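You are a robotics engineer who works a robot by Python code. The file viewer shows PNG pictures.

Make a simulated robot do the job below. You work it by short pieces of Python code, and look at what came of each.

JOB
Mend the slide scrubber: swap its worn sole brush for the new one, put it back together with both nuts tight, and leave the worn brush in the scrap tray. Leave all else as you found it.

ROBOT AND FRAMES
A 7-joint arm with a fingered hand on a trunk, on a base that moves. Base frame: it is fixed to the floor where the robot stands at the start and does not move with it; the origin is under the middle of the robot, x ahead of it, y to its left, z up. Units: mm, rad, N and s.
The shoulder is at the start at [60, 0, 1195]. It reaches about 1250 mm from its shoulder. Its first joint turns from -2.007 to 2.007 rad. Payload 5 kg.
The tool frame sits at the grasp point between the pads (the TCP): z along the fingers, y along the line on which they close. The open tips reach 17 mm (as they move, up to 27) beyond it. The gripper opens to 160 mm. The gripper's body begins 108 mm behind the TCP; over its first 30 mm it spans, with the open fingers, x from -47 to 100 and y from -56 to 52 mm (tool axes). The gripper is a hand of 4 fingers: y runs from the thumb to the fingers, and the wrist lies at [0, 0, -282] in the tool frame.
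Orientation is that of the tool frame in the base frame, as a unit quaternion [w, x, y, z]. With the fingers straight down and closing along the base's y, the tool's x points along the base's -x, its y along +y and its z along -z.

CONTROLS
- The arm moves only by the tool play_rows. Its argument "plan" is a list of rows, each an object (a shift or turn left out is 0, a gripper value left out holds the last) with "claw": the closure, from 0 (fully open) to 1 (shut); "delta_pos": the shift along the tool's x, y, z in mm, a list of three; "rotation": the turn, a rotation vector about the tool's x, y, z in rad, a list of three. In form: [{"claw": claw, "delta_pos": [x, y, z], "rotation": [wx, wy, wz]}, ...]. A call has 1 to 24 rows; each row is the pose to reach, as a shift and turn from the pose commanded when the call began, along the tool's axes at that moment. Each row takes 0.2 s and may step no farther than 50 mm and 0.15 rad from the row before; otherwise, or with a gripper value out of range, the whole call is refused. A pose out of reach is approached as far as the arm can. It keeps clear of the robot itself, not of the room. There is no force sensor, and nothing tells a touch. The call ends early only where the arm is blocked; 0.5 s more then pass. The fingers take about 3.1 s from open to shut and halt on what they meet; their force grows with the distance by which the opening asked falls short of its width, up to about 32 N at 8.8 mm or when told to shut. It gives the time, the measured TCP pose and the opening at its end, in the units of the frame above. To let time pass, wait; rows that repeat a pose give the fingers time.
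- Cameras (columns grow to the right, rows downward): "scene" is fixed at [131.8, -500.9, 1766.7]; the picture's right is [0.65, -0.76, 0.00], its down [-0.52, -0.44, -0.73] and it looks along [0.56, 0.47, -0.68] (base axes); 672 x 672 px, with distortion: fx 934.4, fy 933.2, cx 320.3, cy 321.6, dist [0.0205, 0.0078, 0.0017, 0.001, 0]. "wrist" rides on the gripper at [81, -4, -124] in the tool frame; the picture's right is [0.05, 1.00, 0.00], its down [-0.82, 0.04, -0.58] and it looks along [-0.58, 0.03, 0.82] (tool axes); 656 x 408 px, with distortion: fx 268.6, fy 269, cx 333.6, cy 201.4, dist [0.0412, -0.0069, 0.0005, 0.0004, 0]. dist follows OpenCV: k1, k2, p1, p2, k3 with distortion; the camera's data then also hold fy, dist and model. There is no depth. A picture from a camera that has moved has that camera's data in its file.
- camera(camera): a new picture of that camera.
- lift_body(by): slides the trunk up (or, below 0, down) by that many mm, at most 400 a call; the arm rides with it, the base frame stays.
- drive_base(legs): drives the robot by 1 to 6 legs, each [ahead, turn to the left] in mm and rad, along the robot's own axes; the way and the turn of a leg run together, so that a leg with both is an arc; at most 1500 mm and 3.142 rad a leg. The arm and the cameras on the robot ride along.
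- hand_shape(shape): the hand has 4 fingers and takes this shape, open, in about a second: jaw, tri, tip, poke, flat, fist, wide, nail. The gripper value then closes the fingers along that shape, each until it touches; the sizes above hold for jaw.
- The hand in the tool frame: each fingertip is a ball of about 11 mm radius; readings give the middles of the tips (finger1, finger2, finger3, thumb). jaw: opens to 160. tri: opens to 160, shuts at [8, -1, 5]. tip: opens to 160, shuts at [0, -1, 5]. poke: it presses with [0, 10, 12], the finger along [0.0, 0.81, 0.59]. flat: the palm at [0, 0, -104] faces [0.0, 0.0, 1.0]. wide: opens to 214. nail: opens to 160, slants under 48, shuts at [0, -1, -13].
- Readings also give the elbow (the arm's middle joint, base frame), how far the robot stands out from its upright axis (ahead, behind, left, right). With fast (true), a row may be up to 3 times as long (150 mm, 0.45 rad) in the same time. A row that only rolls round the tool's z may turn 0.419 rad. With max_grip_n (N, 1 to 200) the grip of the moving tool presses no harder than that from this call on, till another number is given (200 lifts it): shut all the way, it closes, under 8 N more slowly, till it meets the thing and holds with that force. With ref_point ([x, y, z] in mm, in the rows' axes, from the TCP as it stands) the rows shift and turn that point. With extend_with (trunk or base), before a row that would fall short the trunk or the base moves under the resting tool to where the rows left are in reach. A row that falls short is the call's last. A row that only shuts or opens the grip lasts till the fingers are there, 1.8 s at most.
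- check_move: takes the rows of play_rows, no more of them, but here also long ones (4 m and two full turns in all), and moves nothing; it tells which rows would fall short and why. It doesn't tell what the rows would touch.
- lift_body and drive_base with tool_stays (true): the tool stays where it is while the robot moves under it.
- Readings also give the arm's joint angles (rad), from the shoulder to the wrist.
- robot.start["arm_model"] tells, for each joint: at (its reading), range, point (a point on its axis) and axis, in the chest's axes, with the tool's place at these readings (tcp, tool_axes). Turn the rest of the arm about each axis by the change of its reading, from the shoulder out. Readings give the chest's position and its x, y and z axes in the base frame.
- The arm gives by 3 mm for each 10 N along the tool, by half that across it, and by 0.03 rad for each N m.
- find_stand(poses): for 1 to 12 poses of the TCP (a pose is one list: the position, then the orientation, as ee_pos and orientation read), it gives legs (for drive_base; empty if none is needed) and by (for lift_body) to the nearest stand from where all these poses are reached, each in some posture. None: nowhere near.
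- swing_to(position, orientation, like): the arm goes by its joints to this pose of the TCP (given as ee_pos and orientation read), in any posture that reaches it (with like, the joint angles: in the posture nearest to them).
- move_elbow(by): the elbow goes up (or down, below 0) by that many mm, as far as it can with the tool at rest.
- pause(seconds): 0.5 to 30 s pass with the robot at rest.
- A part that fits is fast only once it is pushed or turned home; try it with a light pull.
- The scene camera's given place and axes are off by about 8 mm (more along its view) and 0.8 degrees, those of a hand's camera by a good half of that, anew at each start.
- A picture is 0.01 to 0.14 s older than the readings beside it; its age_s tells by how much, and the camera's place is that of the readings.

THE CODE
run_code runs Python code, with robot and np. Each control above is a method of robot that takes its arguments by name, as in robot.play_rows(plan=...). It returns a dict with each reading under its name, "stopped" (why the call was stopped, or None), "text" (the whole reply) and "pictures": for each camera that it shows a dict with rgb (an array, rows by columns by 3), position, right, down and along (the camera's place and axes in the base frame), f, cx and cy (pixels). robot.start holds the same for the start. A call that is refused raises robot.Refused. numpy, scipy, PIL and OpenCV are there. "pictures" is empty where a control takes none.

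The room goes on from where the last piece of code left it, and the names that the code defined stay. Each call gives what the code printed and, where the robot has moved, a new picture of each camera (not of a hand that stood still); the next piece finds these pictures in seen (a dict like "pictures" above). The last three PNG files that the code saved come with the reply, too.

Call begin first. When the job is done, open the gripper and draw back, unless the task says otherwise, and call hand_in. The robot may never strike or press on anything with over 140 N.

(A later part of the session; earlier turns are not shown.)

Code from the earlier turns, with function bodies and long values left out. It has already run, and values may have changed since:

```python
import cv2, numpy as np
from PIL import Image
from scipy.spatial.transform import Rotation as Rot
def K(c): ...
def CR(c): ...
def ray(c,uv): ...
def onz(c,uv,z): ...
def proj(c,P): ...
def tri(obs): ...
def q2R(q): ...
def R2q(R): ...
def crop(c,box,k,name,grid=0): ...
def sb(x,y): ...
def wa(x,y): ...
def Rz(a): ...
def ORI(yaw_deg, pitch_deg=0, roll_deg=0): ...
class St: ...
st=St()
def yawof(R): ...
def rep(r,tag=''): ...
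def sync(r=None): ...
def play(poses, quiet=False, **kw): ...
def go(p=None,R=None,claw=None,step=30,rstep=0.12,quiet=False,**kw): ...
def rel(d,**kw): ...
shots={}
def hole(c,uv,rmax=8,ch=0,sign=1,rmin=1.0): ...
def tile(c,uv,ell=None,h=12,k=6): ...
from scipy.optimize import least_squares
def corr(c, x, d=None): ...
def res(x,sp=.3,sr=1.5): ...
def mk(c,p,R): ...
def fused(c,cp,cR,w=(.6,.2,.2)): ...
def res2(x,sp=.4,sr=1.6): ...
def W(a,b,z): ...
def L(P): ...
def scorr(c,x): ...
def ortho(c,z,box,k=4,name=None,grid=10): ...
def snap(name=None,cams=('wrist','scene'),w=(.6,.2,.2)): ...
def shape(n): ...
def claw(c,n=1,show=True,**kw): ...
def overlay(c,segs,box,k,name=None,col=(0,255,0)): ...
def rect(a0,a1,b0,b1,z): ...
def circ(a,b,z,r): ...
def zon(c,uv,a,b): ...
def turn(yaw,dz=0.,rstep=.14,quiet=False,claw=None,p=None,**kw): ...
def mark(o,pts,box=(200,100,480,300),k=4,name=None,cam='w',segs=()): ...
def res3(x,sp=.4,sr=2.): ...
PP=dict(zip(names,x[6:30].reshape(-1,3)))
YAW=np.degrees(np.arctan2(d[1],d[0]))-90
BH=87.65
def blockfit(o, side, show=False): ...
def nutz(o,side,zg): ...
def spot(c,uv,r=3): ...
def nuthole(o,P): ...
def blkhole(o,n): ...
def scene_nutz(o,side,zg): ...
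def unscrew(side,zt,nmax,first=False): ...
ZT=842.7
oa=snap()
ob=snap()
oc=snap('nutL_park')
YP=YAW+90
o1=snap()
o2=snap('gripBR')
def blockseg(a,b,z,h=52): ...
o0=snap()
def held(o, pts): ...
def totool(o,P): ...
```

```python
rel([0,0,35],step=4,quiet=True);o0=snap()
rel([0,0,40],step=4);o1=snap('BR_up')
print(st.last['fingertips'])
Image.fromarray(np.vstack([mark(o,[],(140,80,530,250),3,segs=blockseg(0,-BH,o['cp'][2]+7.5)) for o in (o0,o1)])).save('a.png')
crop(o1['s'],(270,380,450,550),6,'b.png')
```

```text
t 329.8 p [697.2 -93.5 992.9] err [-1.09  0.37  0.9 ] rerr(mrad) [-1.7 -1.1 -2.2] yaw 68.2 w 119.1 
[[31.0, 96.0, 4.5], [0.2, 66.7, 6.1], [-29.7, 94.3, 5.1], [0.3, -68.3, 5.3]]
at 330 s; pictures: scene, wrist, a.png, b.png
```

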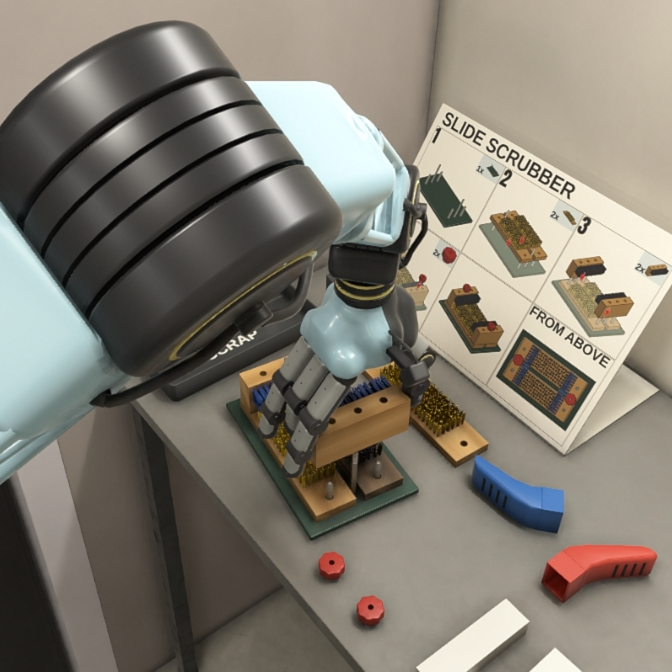

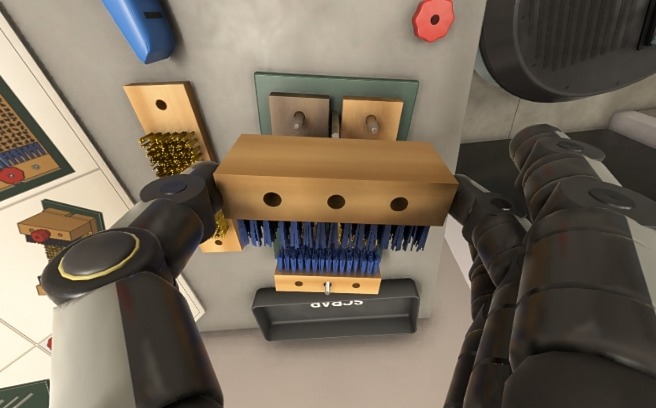

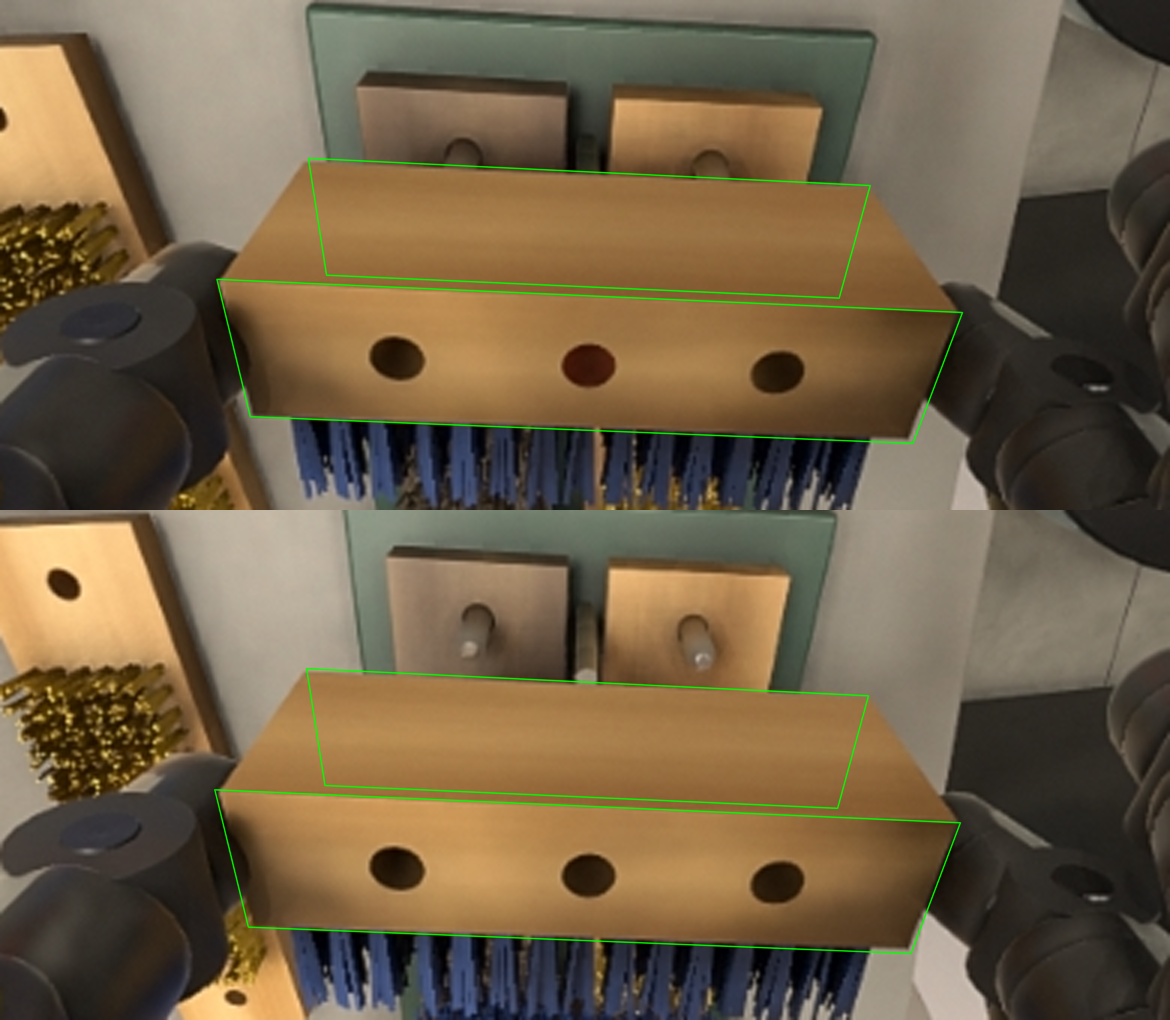

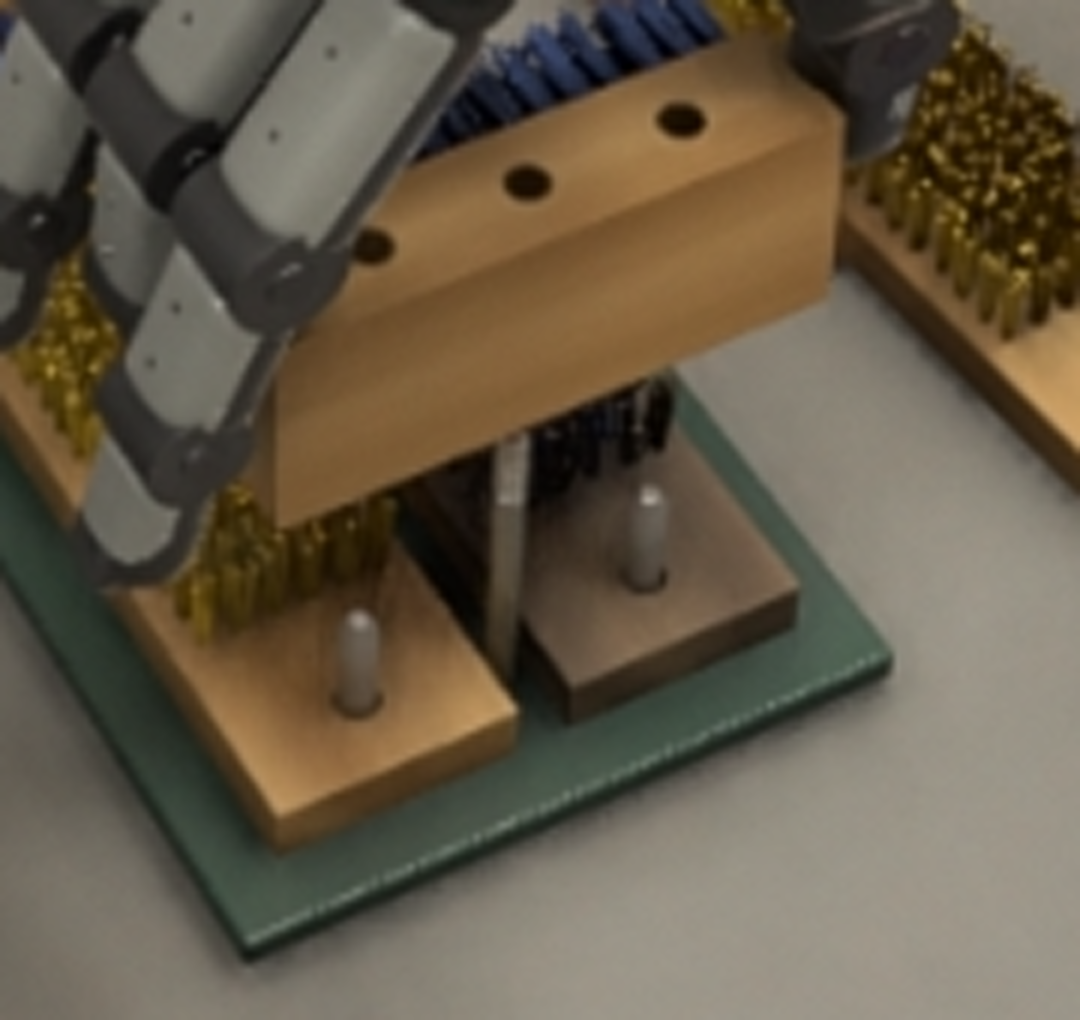

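```python
PKR=(22,-168)
go(W(*PKR,992),step=20,quiet=True)
go(W(*PKR,897),step=15,quiet=True)
go(W(*PKR,886.5),step=2);o0=snap()
claw(.22,1);claw(.1,2);o1=snap()
rel([0,0,35],step=8,quiet=True);o2=snap('BR_park')
rel([0,0,70])
Image.fromarray(np.vstack([mark(o,[],(140,80,530,250),3,segs=blockseg(*PKR,ZT+52)) for o in (o0,o1,o2)])).save('a.png')
```

```text
t 334.7 p [ 689.1 -177.4  887. ] err [-0.02 -0.73  0.5 ] rerr(mrad) [-1.7 -1.1 -2.2] yaw 68.2 w 119.1 
claw 0.220 t 335.6 w 127.1 [[31.0, 96.0, 4.5], [0.2, 70.3, 7.2], [-29.7, 94.3, 5.1], [-0.8, -72.3, 3.7]]
claw 0.100 t 337.0 w 143.5 [[30.1, 125.2, -14.6], [-0.2, 83.2, 5.8], [-30.2, 124.3, -14.3], [-0.1, -84.8, 4.1]]
 t 339.5 p [ 688.6 -175.   992.5] err [-0.52  1.67  1.  ] rerr(mrad) [-1.7 -1.1 -2.2] yaw 68.2 w 143.6
at 339 s; pictures: scene, wrist, a.png
```

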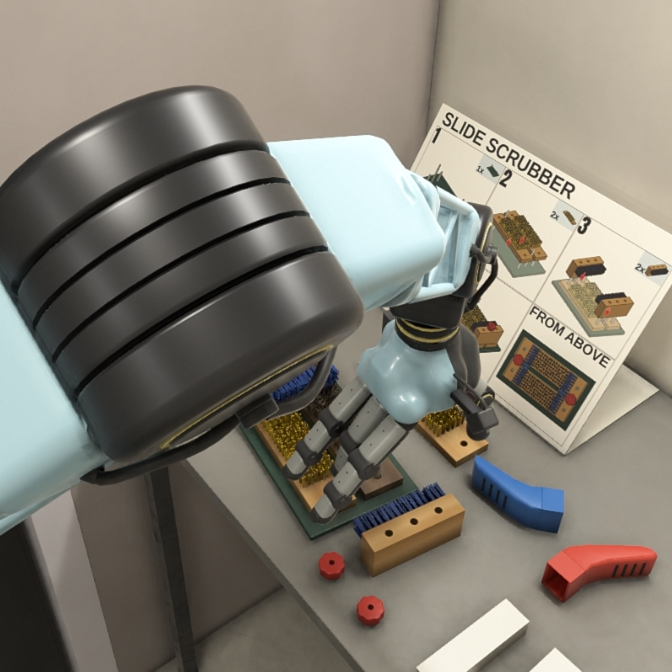

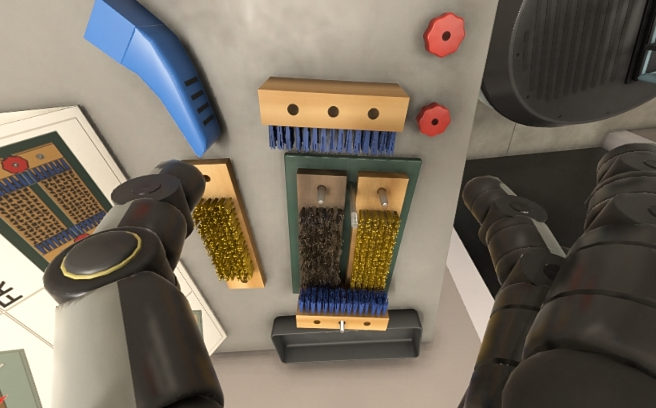

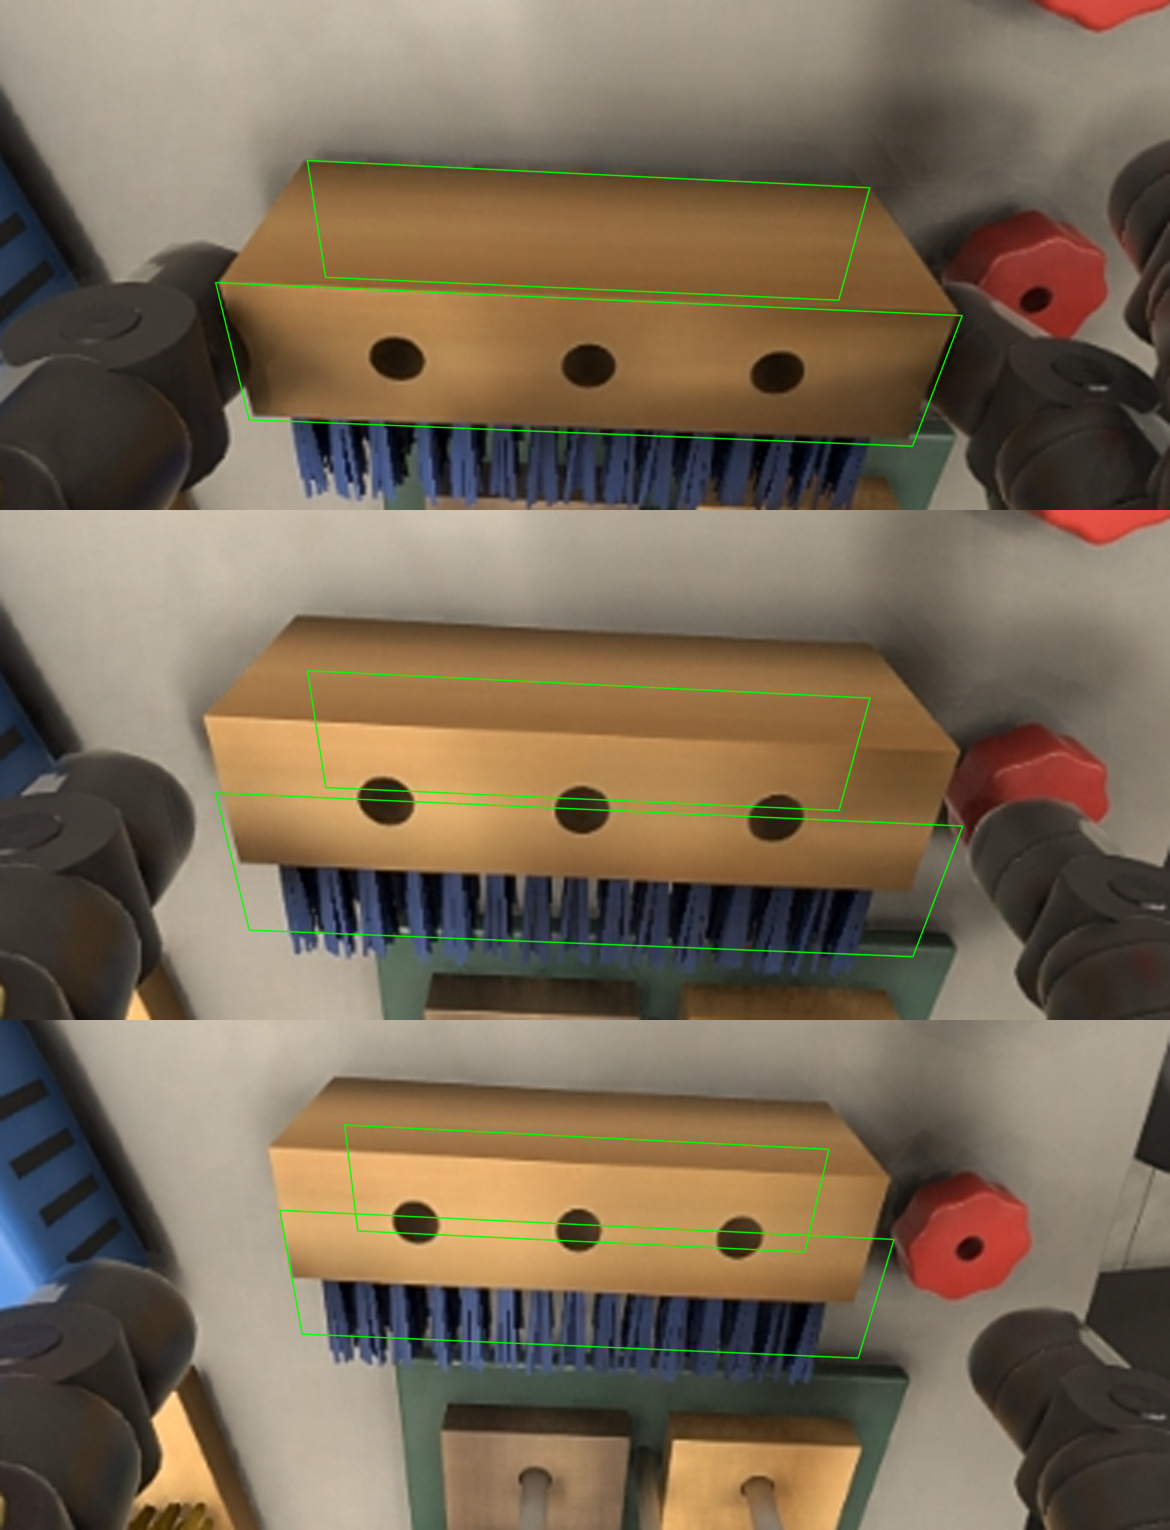

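```python
YM=YAW-90
turn(YM,p=W(0,BH,995))
go(W(0,BH,935),quiet=True);o0=snap()
go(W(0,BH,907),step=5);o1=snap()
claw(.22,1);claw(1.,4,max_grip_n=20);o2=snap('gripBL')
rel([0,0,10],step=2.5);o3=snap()
Image.fromarray(np.vstack([mark(o,[PP[n] for n in ('Ln','Lf')],(140,80,530,250),3,segs=blockseg(0,BH,z)) for o,z in ((o1,914.5),(o2,914.5),(o3,924.5))])).save('a.png')
```

```text
t 344.9 p [761.8  68.9 994.8] err [-1.13 -0.18 -0.2 ] rerr(mrad) [ 3.3  2.2 -3.9] yaw -111.9 w 143.6 
   q [0.023, 0.67, 0.169, 1.663, -0.138, 0.82, 0.588] [-0.2, 83.2, 5.8] [-0.1, -84.8, 4.1]
 t 347.3 p [764.1  69.  906.9] err [ 1.17 -0.08 -0.1 ] rerr(mrad) [3.3 2.2 0.6] yaw -111.6 w 143.6 
claw 0.220 t 348.8 w 123.2 [[30.1, 121.7, -13.0], [0.2, 71.7, 7.1], [-29.4, 124.1, -14.4], [0.0, -74.0, 5.4]]
claw 1.000 t 350.7 w 113.4 [[30.2, 105.8, -1.2], [-0.2, 67.3, 6.0], [-30.2, 99.3, 3.7], [0.3, -70.4, 4.8]]
 t 351.9 p [762.7  69.4 915. ] err [-0.23  0.32 -2.  ] rerr(mrad) [ 0.   0.  -2.2] yaw -111.8 w 121.6
at 352 s; pictures: scene, wrist, a.png
```

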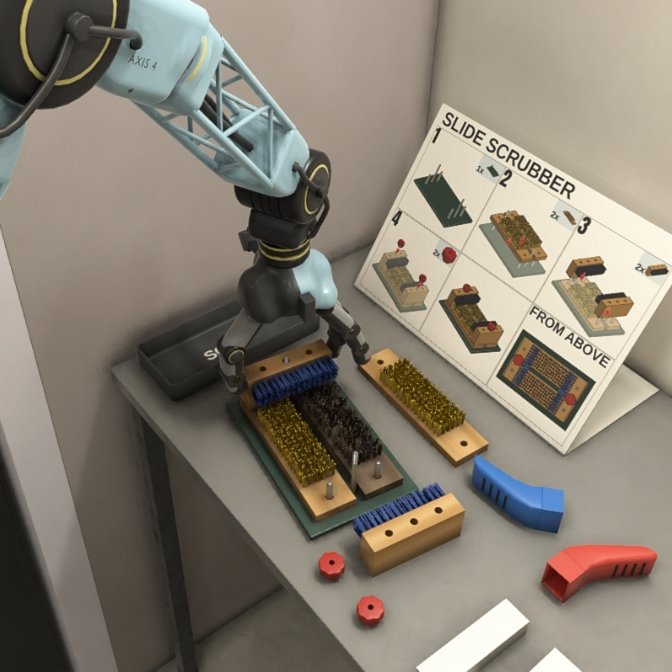

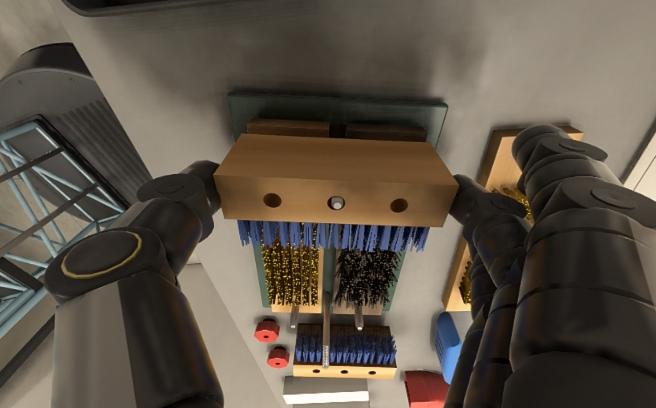

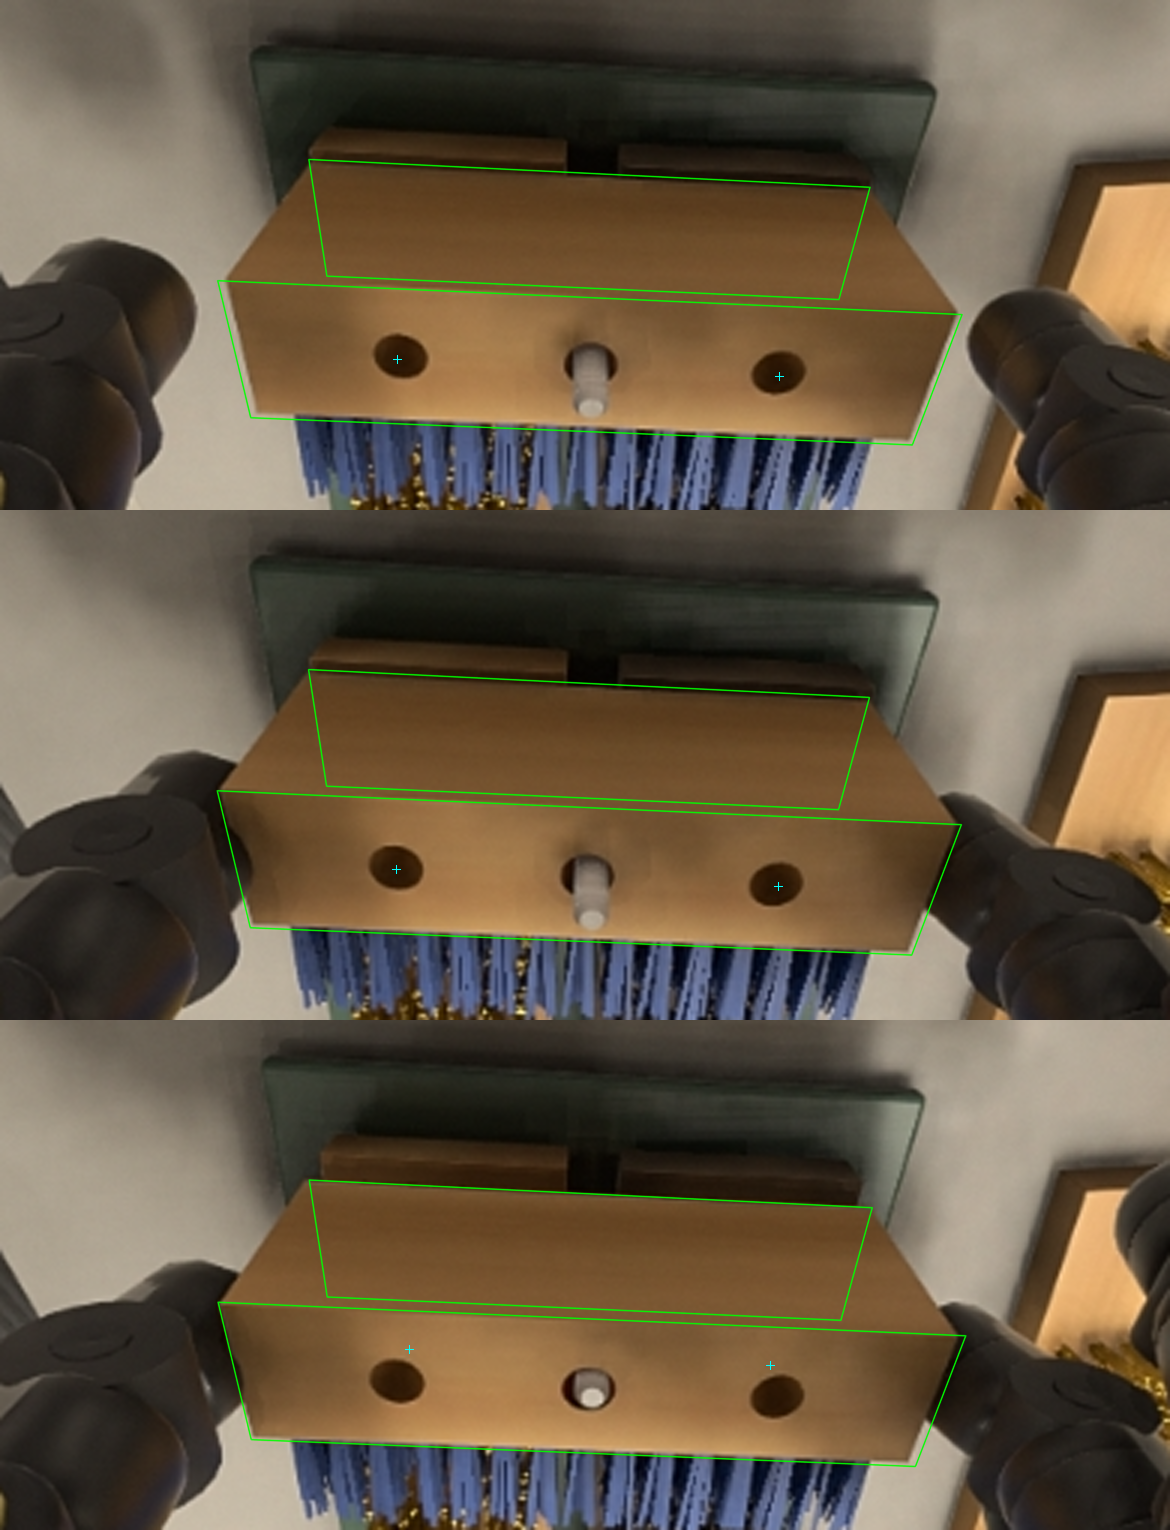

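```python
rel([0,0,75],step=4,quiet=True);oU=snap('BL_up')
rel([0,0,15],quiet=True)
PKL=(22,-254)
turn(YP,p=W(*PKL,1007),rstep=.12)
go(W(*PKL,897),step=15,quiet=True)
go(W(*PKL,886.5),step=2);o0=snap()
claw(1.,3,max_grip_n=8);o1=snap()
claw(1.,3,max_grip_n=2);o2=snap()
Image.fromarray(np.vstack([mark(o,[],(140,80,530,250),2,segs=blockseg(*PKL,ZT+52)) for o in (oU,o0,o1,o2)])).save('a.png')
```

```text
t 362.9 p [ 656.  -256.6 1006.2] err [-1.41  0.01 -0.8 ] rerr(mrad) [0.5 2.8 0.6] yaw 68.4 w 121.7 
   q [1.059, 0.768, 0.911, 1.826, -0.749, 0.937, -2.573] [-0.2, 67.3, 6.0] [0.3, -70.4, 4.8]
 t 366.5 p [ 658.1 -257.4  886.5] err [ 0.69 -0.79  0.  ] rerr(mrad) [ 0.5  2.8 -2.2] yaw 68.2 w 121.2 
claw 1.000 t 367.6 w 122.5 [[29.6, 94.7, 3.9], [-0.6, 64.9, 6.6], [-30.4, 93.8, 4.3], [-0.3, -71.6, 4.7]]
claw 1.000 t 368.7 w 121.8 [[30.4, 109.6, -3.3], [0.1, 67.7, 6.3], [-29.9, 108.8, -3.2], [-0.3, -71.6, 4.7]]
at 369 s; pictures: scene, wrist, a.png
```

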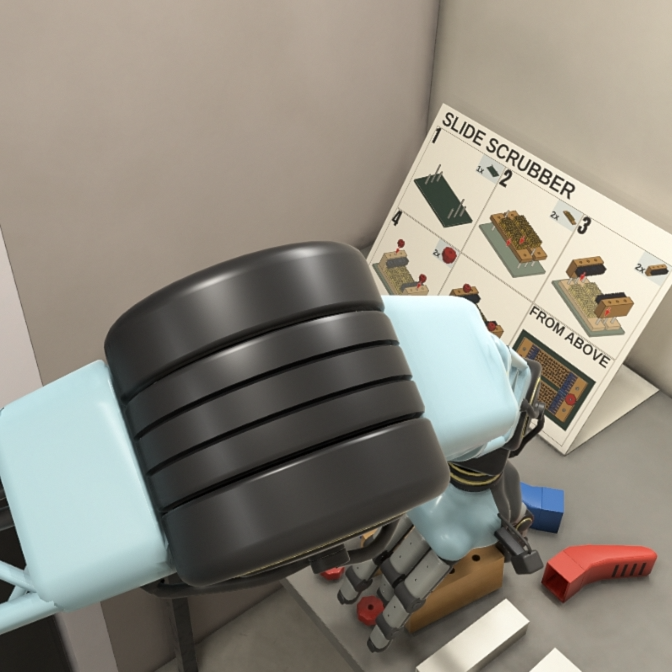

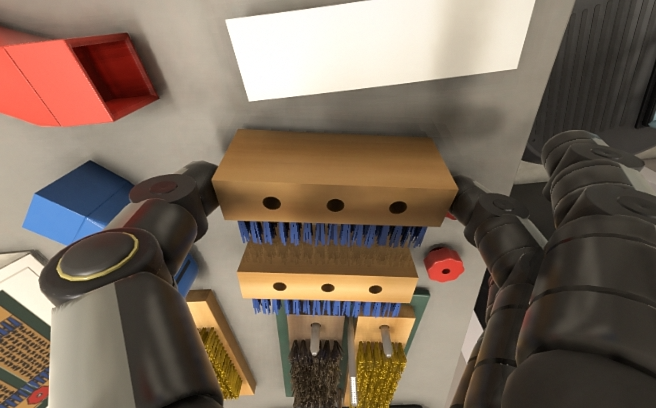

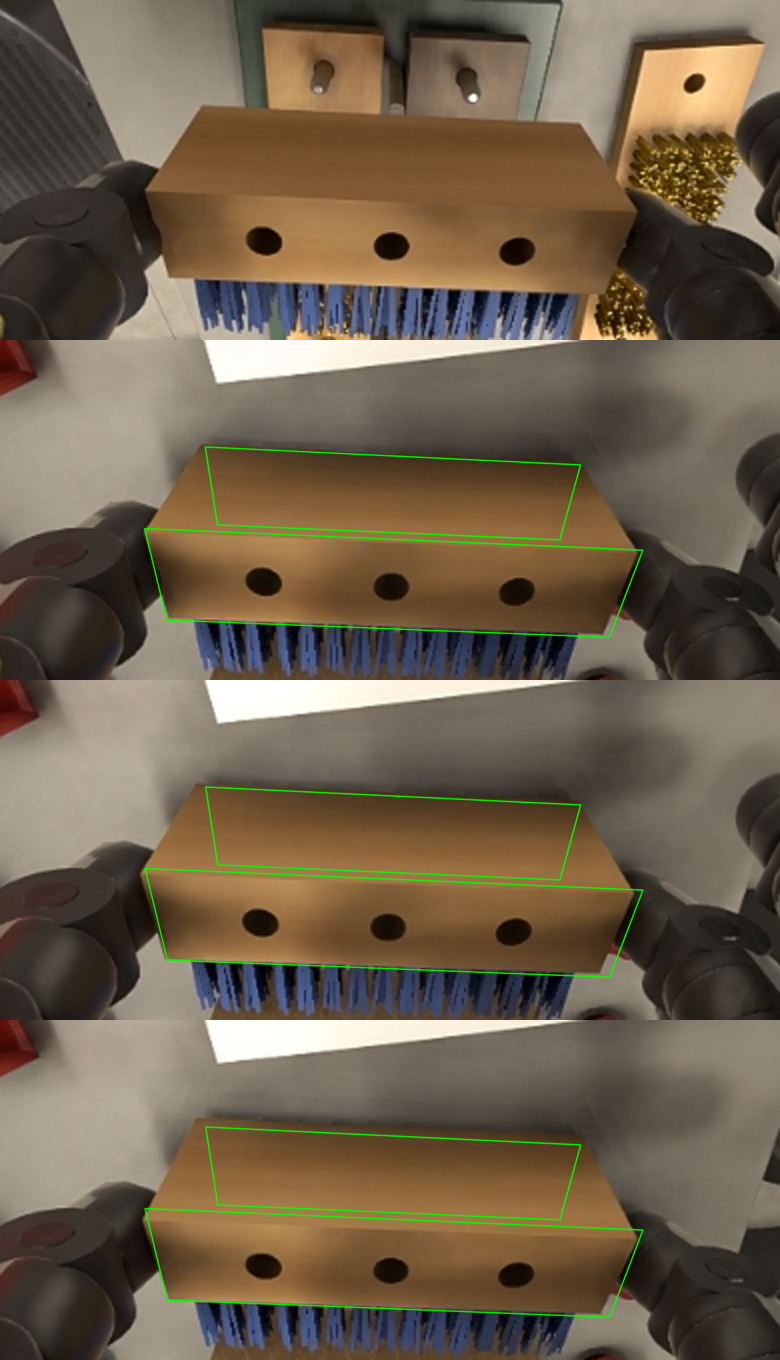

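```python
def findhole(c,P,r=4.5,f=1.5):
    P=np.array(P,float);uv=proj(c,P)[0];rad=c['f']*r/((P-c['position'])@c['along']);return hole(c,uv,rad*f+1,rmin=rad*.4)[0]
oa=shots['BR_park'];ob=shots['BL_up']
for uv in [(140+415/3,80+(1222-1020)/3),(140+579/3,80+(1230-1020)/3),(140+739/3,80+(1238-1020)/3)]:
    u=hole(oa['w'],uv,10,rmin=3)[0];P=onz(oa['w'],u,893)
    ob_=[(oa['w'],u),(ob['s'],findhole(ob['s'],P)),(o2['w'],findhole(o2['w'],P))]
    P,e=tri(ob_);print(L(P),e,L(tri(ob_[::2])[0]))
for nm,P in (('nutR_park',W(-72,-165,860)),('nutL_park',W(-64,-232,860))):
    ob_=[(shots[nm]['w'],findhole(shots[nm]['w'],P,3.3)),(ob['s'],findhole(ob['s'],P,3.3))]
    if nm=='nutR_park': ob_.append((o2['w'],findhole(o2['w'],P,3.3)))
    ob_.append((shots['gripBR']['w'],findhole(shots['gripBR']['w'],P,3.3))) if nm=='nutR_park' else ob_.append((shots['nutL_park']['w'],findhole(shots['nutL_park']['w'],P,3.3)))
    P,e=tri(ob_);print(nm,L(P),e)
```

```text
[  57.01 -178.88  890.34] [0.1, 0.3, 0.2] [  56.93 -178.79  890.06]
[  24.15 -178.97  890.36] [0.1, 0.3, 0.3] [  24.04 -178.74  889.9 ]
[  -8.7  -179.01  890.34] [0.1, 0.2, 0.2] [  -8.88 -178.74  889.88]
nutR_park [ -72.42 -164.54  859.38] [0.1, 0.3, 0.4, 0.2]
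nutL_park [ -63.85 -234.7   864.07] [0.1, 0.1, 0.1]
at 369 s; pictures: none, as the robot has not moved
```

```python
ZT=840.6;ZB=890.35
def blockseg(a,b,z,h=50): return [rect(a-59.3,a+59.3,b-14,b+14,z),rect(a-59.3,a+59.3,b-14,b+14,z-h)]
go(W(PKL[0],PKL[1]-.7,882.6),step=1);o0=snap()
claw(.2,1);claw(.1,2);o1=snap()
rel([0,0,35],step=8,quiet=True,max_grip_n=200);o2=snap('BL_park')
rel([0,0,75])
Image.fromarray(np.vstack([mark(o,[],(140,80,530,250),3,segs=blockseg(*PKL,ZB)) for o in (o0,o1,o2)])).save('a.png')
```

```text
t 369.7 p [ 658.4 -257.   884.3] err [1.25 0.26 1.7 ] rerr(mrad) [ 0.5  2.8 -2.2] yaw 68.2 w 116.2 
claw 0.200 t 371.1 w 127.3 [[30.0, 123.6, -13.0], [0.4, 74.4, 6.5], [-30.7, 123.4, -13.6], [-0.1, -77.3, 3.5]]
claw 0.100 t 372.3 w 142.5 [[29.9, 123.5, -14.6], [0.0, 82.0, 5.7], [-30.2, 124.9, -15.3], [-0.5, -84.3, 4.2]]
 t 374.8 p [ 656.9 -256.5  995.1] err [-0.25  0.76  2.5 ] rerr(mrad) [ 0.5  2.8 -2.2] yaw 68.2 w 142.5
at 375 s; pictures: scene, wrist, a.png
```

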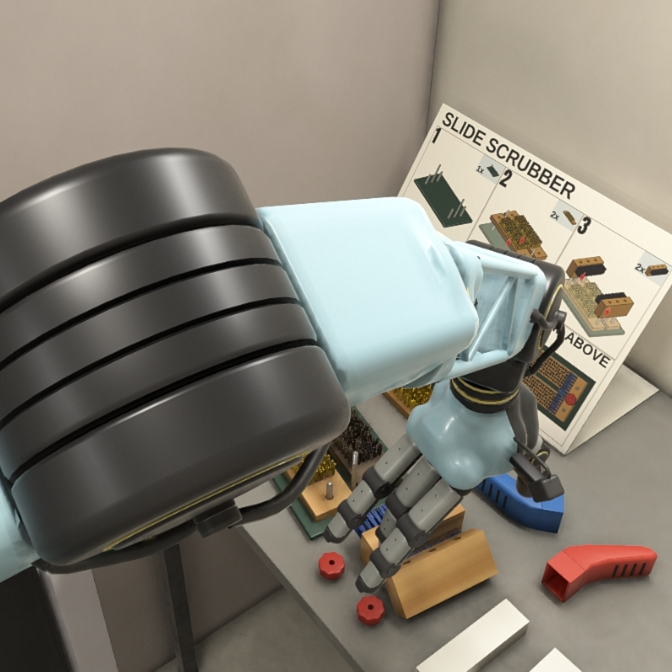

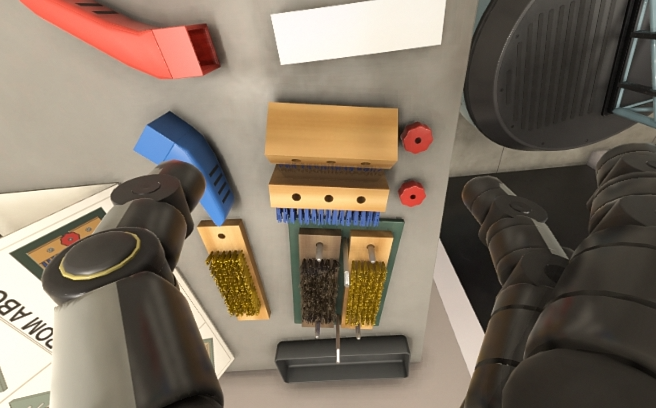

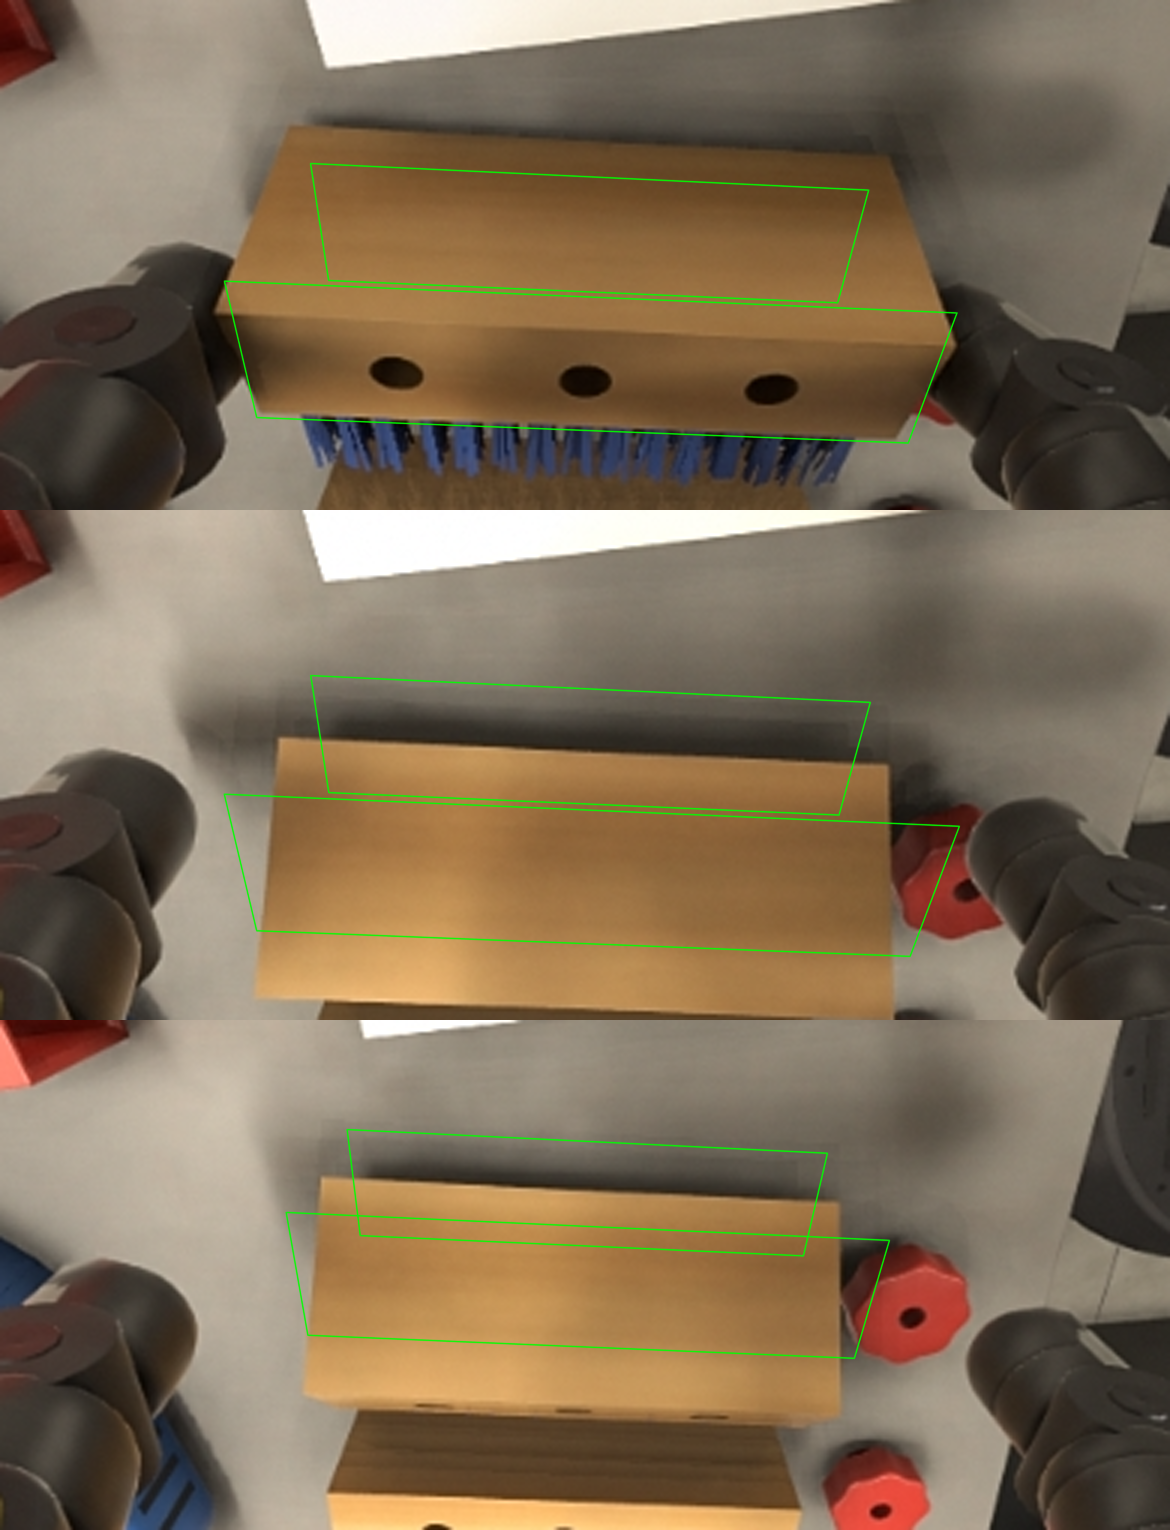

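```python
o3=snap('BL_tipped')
RY=Rz(np.radians(YAW))
def bpose(x): # a,b,z of the top centre, and rotation (deg) about a,b,z of the scrubber frame
    return W(*x[:3]),RY@Rot.from_euler('xyz',x[3:6],degrees=True).as_matrix()
def bpts(x,pts):
    p,R=bpose(x);return np.array(pts,float)@R.T+p
cn=[(59.3,-14,-50),(-59.3,-14,-50),(59.3,-14,0),(-59.3,-14,0)]
def cv_(x,y,y0=0): return (140+(x+.5)/3-.5,80+(y-y0+.5)/3-.5)
ob_=[(o2['w'],[cv_(321,1177,1020),cv_(839,1203,1020),cv_(303,1396,1020),cv_(840,1419,1020)]),(o1['w'],[cv_(279,738,510),cv_(889,765,510),cv_(255,997,510),cv_(894,1020,510)]),(o3['w'],[(268,102),(398,109),(264,159),(397,167)]),(o3['s'],[(497,572),(405,617),(483,530),(385,577)])]
f=least_squares(lambda x:np.concatenate([(proj(c,bpts(x,cn))-np.array(u)).ravel() for c,u in ob_]),[22,-230,885,-45,0,0],loss='soft_l1')
XT=f.x;print(XT,f.fun)
def boxsegs(x,hx=59.3,hy=14,h=50):
    r=lambda z:[(hx,hy,z),(hx,-hy,z),(-hx,-hy,z),(-hx,hy,z),(hx,hy,z)]
    return [bpts(x,r(0)),bpts(x,r(-h))]+[bpts(x,[(i*hx,j*hy,0),(i*hx,j*hy,-h)]) for i in (1,-1) for j in (1,-1)]
print([L(p) for p in bpts(XT,[(0,14,-50),(0,-14,-50),(0,14,0),(0,0,-12)])])
mark(o3,[],(230,70,450,250),5,'a.png',segs=boxsegs(XT)+blockseg(24.1,-178.9,ZB))
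mark(o3,[],(310,480,520,640),5,'b.png',cam='s',segs=boxsegs(XT)+blockseg(24.1,-178.9,ZB))
```

```text
[  23.05 -217.18  884.7   -46.75   -0.77   -0.5 ] [ 0.55  0.28 -0.33  0.36  0.76  0.37 -0.08 -0.35 -0.26 -0.01 -0.88  0.63 -0.19  1.88 -0.92  1.31  1.2  -0.81  0.26 -0.46  1.63 -4.35  0.94 -5.97
  0.68  1.21  1.04  2.07 -1.06  0.27  4.78 -2.72]
[array([  23.41, -244.02,  840.25]), array([  22.97, -263.2 ,  860.64]), array([  23.27, -207.59,  874.5 ]), array([  23.08, -225.93,  876.48])]
at 375 s; pictures: a.png, b.png
```

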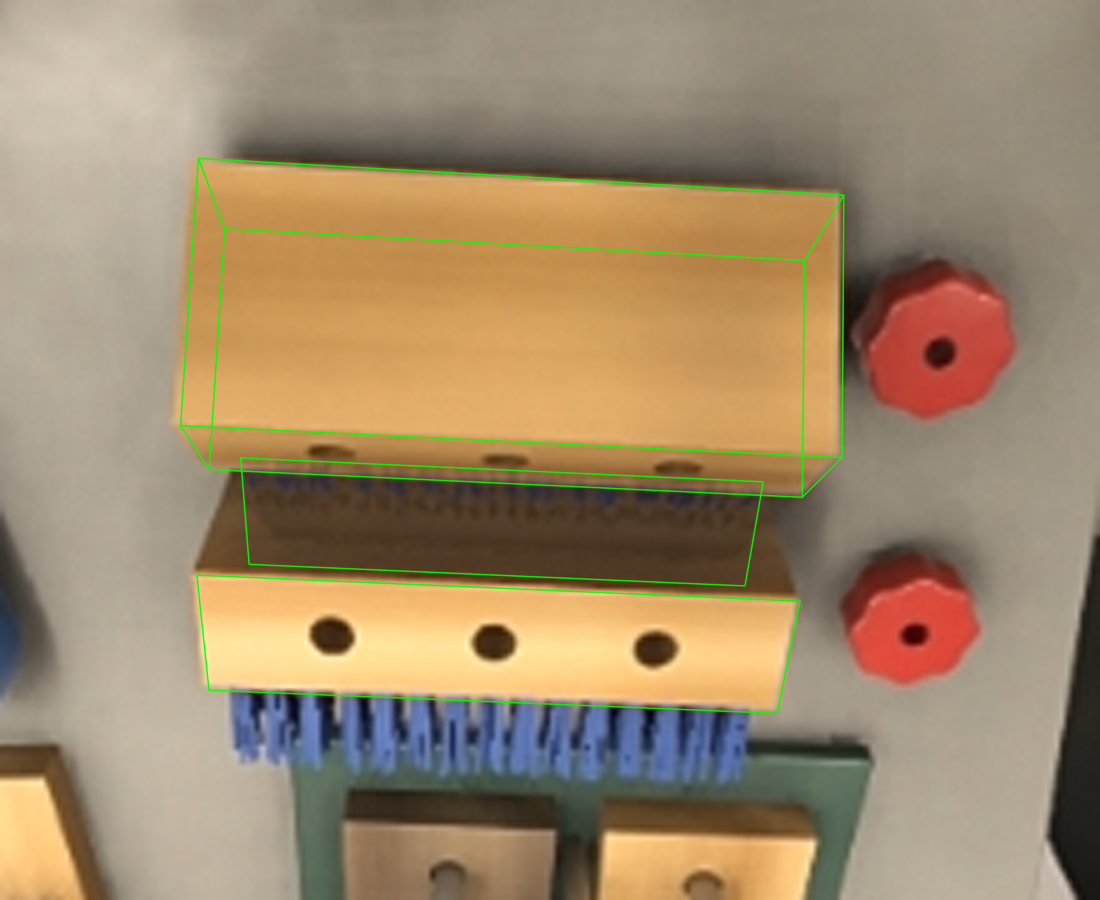

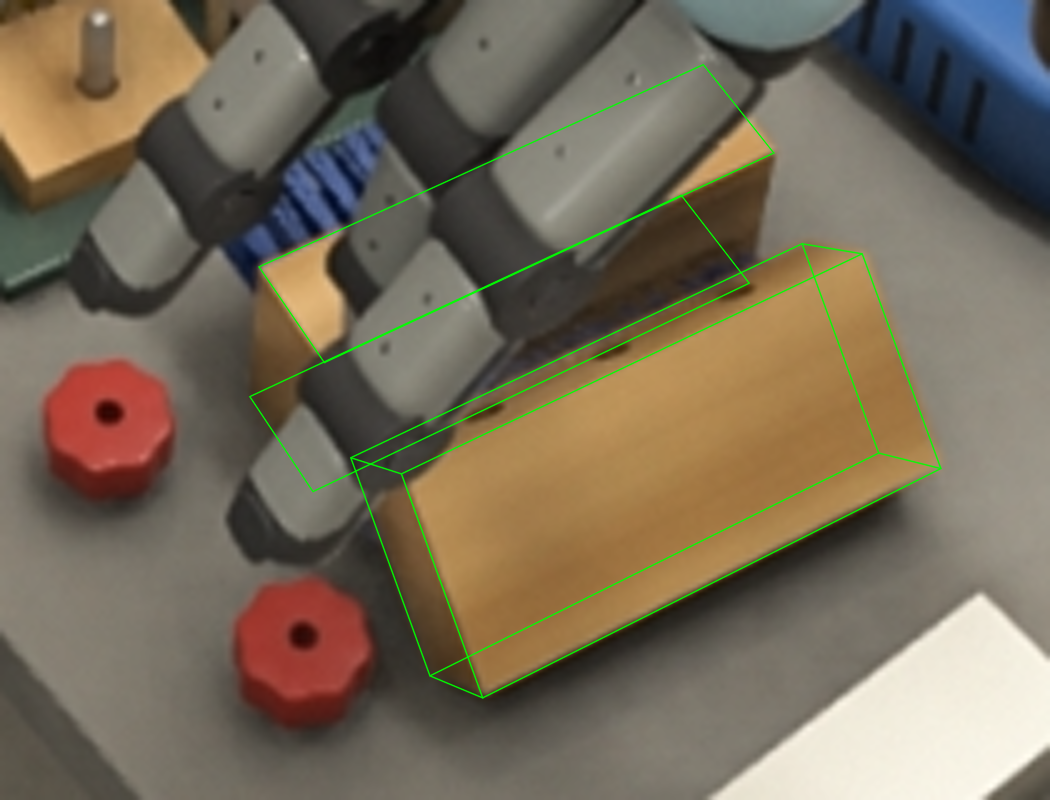

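```python
def TILT(phi,yaw,psi=0): return RY@Rot.from_euler('xy',[phi,psi],degrees=True).as_matrix()@RY.T@ORI(yaw)
def chk(poses):
    plan=[{'delta_pos':[float(x) for x in st.R.T@(np.array(p)-st.p)],'rotation':[float(x) for x in Rot.from_matrix(st.R.T@R).as_rotvec()]} for p,R in poses]
    print(robot.check_move(plan=plan)['text'])
Rg=TILT(-20,YP-.3);Pg=bpts(XT,[(0,0,-11.5)])[0]-5.3*Rg[:,2]
chk([(Pg+[0,0,50],Rg),(Pg,Rg),(Pg+[0,0,50],Rg),(W(23,-252,930),TILT(26.75,YP)),(W(23,-252,883),TILT(26.75,YP))])
go(Pg+[0,0,70],Rg,quiet=True)
go(Pg+[0,0,22],step=10);o0=snap()
mark(o0,[Pg],(140,60,530,280),3,'a.png',segs=boxsegs(XT)+blockseg(24.1,-178.9,ZB))
```

```text
every row is in reach
fingertips at the last pose, as now bent (base frame): [[531.0, -240.0, 883.0], [584.0, -222.0, 878.0], [550.0, -190.0, 910.0], [738.0, -285.0, 880.0]]
 t 377.4 p [ 668.7 -228.   905.4] err [-0.87  0.89  1.6 ] rerr(mrad) [-1.9  2.6 -0.4] yaw 68.1 w 142.5
at 377 s; pictures: scene, wrist, a.png
```

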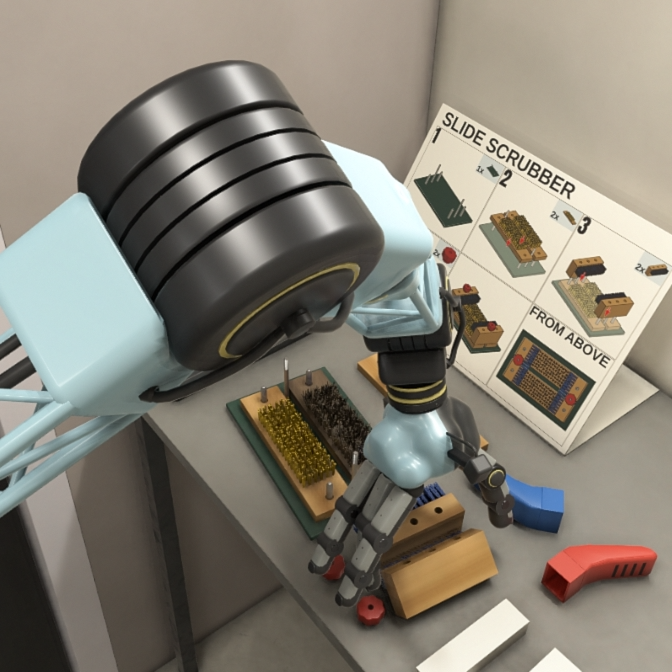

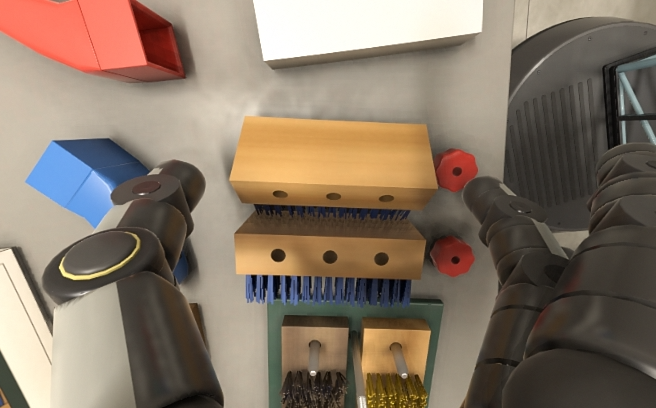

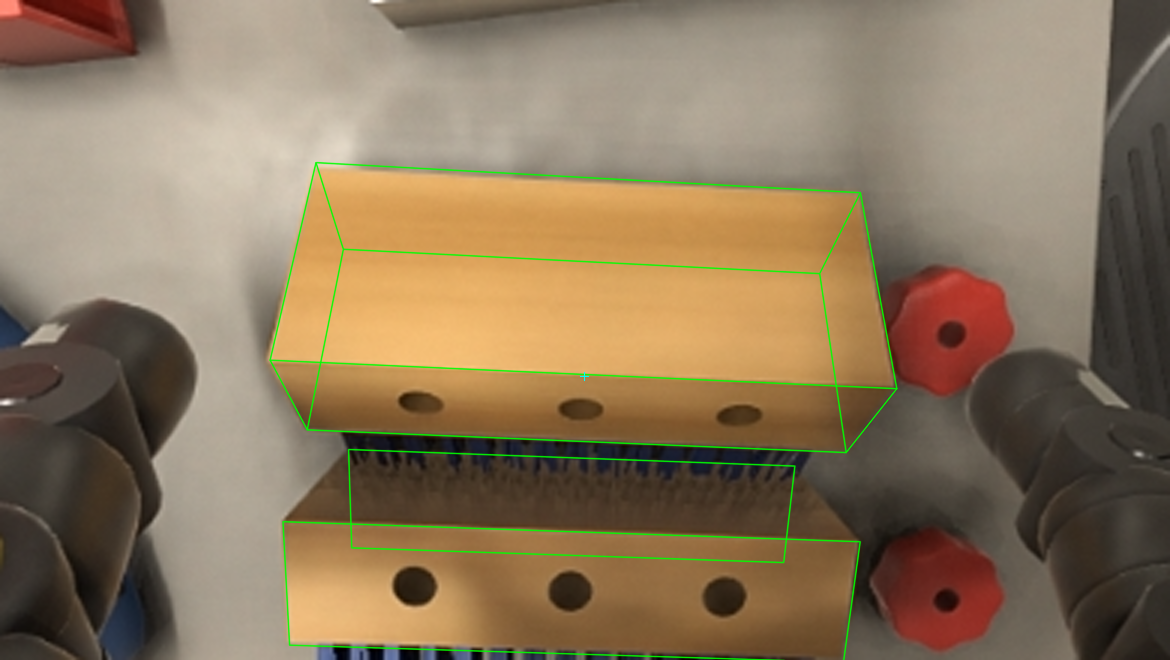

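```python
go(Pg+RY@np.array([.4,0,.3]),step=4);o0=snap()
claw(.22,1);claw(1.,5,max_grip_n=25);o1=snap()
go(st.p+RY@np.array([0,-8,8]),step=2,quiet=True)
go(st.p+RY@np.array([0,-16,50]),step=8);o2=snap()
Image.fromarray(np.vstack([mark(o,[],(140,80,530,250),3,segs=boxsegs(XT+np.r_[L(o['cp'])-L(o0['cp']),0,0,0])) for o in (o0,o1,o2)])).save('a.png')
```

```text
t 379.0 p [ 669.8 -228.6  882.9] err [-0.14  0.44  0.8 ] rerr(mrad) [ 0.3 -0.7 -0. ] yaw 68.1 w 142.5 
claw 0.220 t 380.5 w 122.2 [[30.0, 125.2, -15.7], [-0.1, 72.0, 6.2], [-30.5, 124.2, -14.5], [-0.7, -74.9, 3.5]]
claw 1.000 t 382.2 w 112.6 [[29.9, 102.8, 0.6], [0.1, 66.0, 6.9], [-30.2, 99.0, 2.8], [0.1, -70.4, 4.4]]
 t 385.7 p [ 661.7 -250.4  940.1] err [0.61 0.95 0.  ] rerr(mrad) [ 0.3 -0.7 -0. ] yaw 68.1 w 120.0
at 386 s; pictures: scene, wrist, a.png
```

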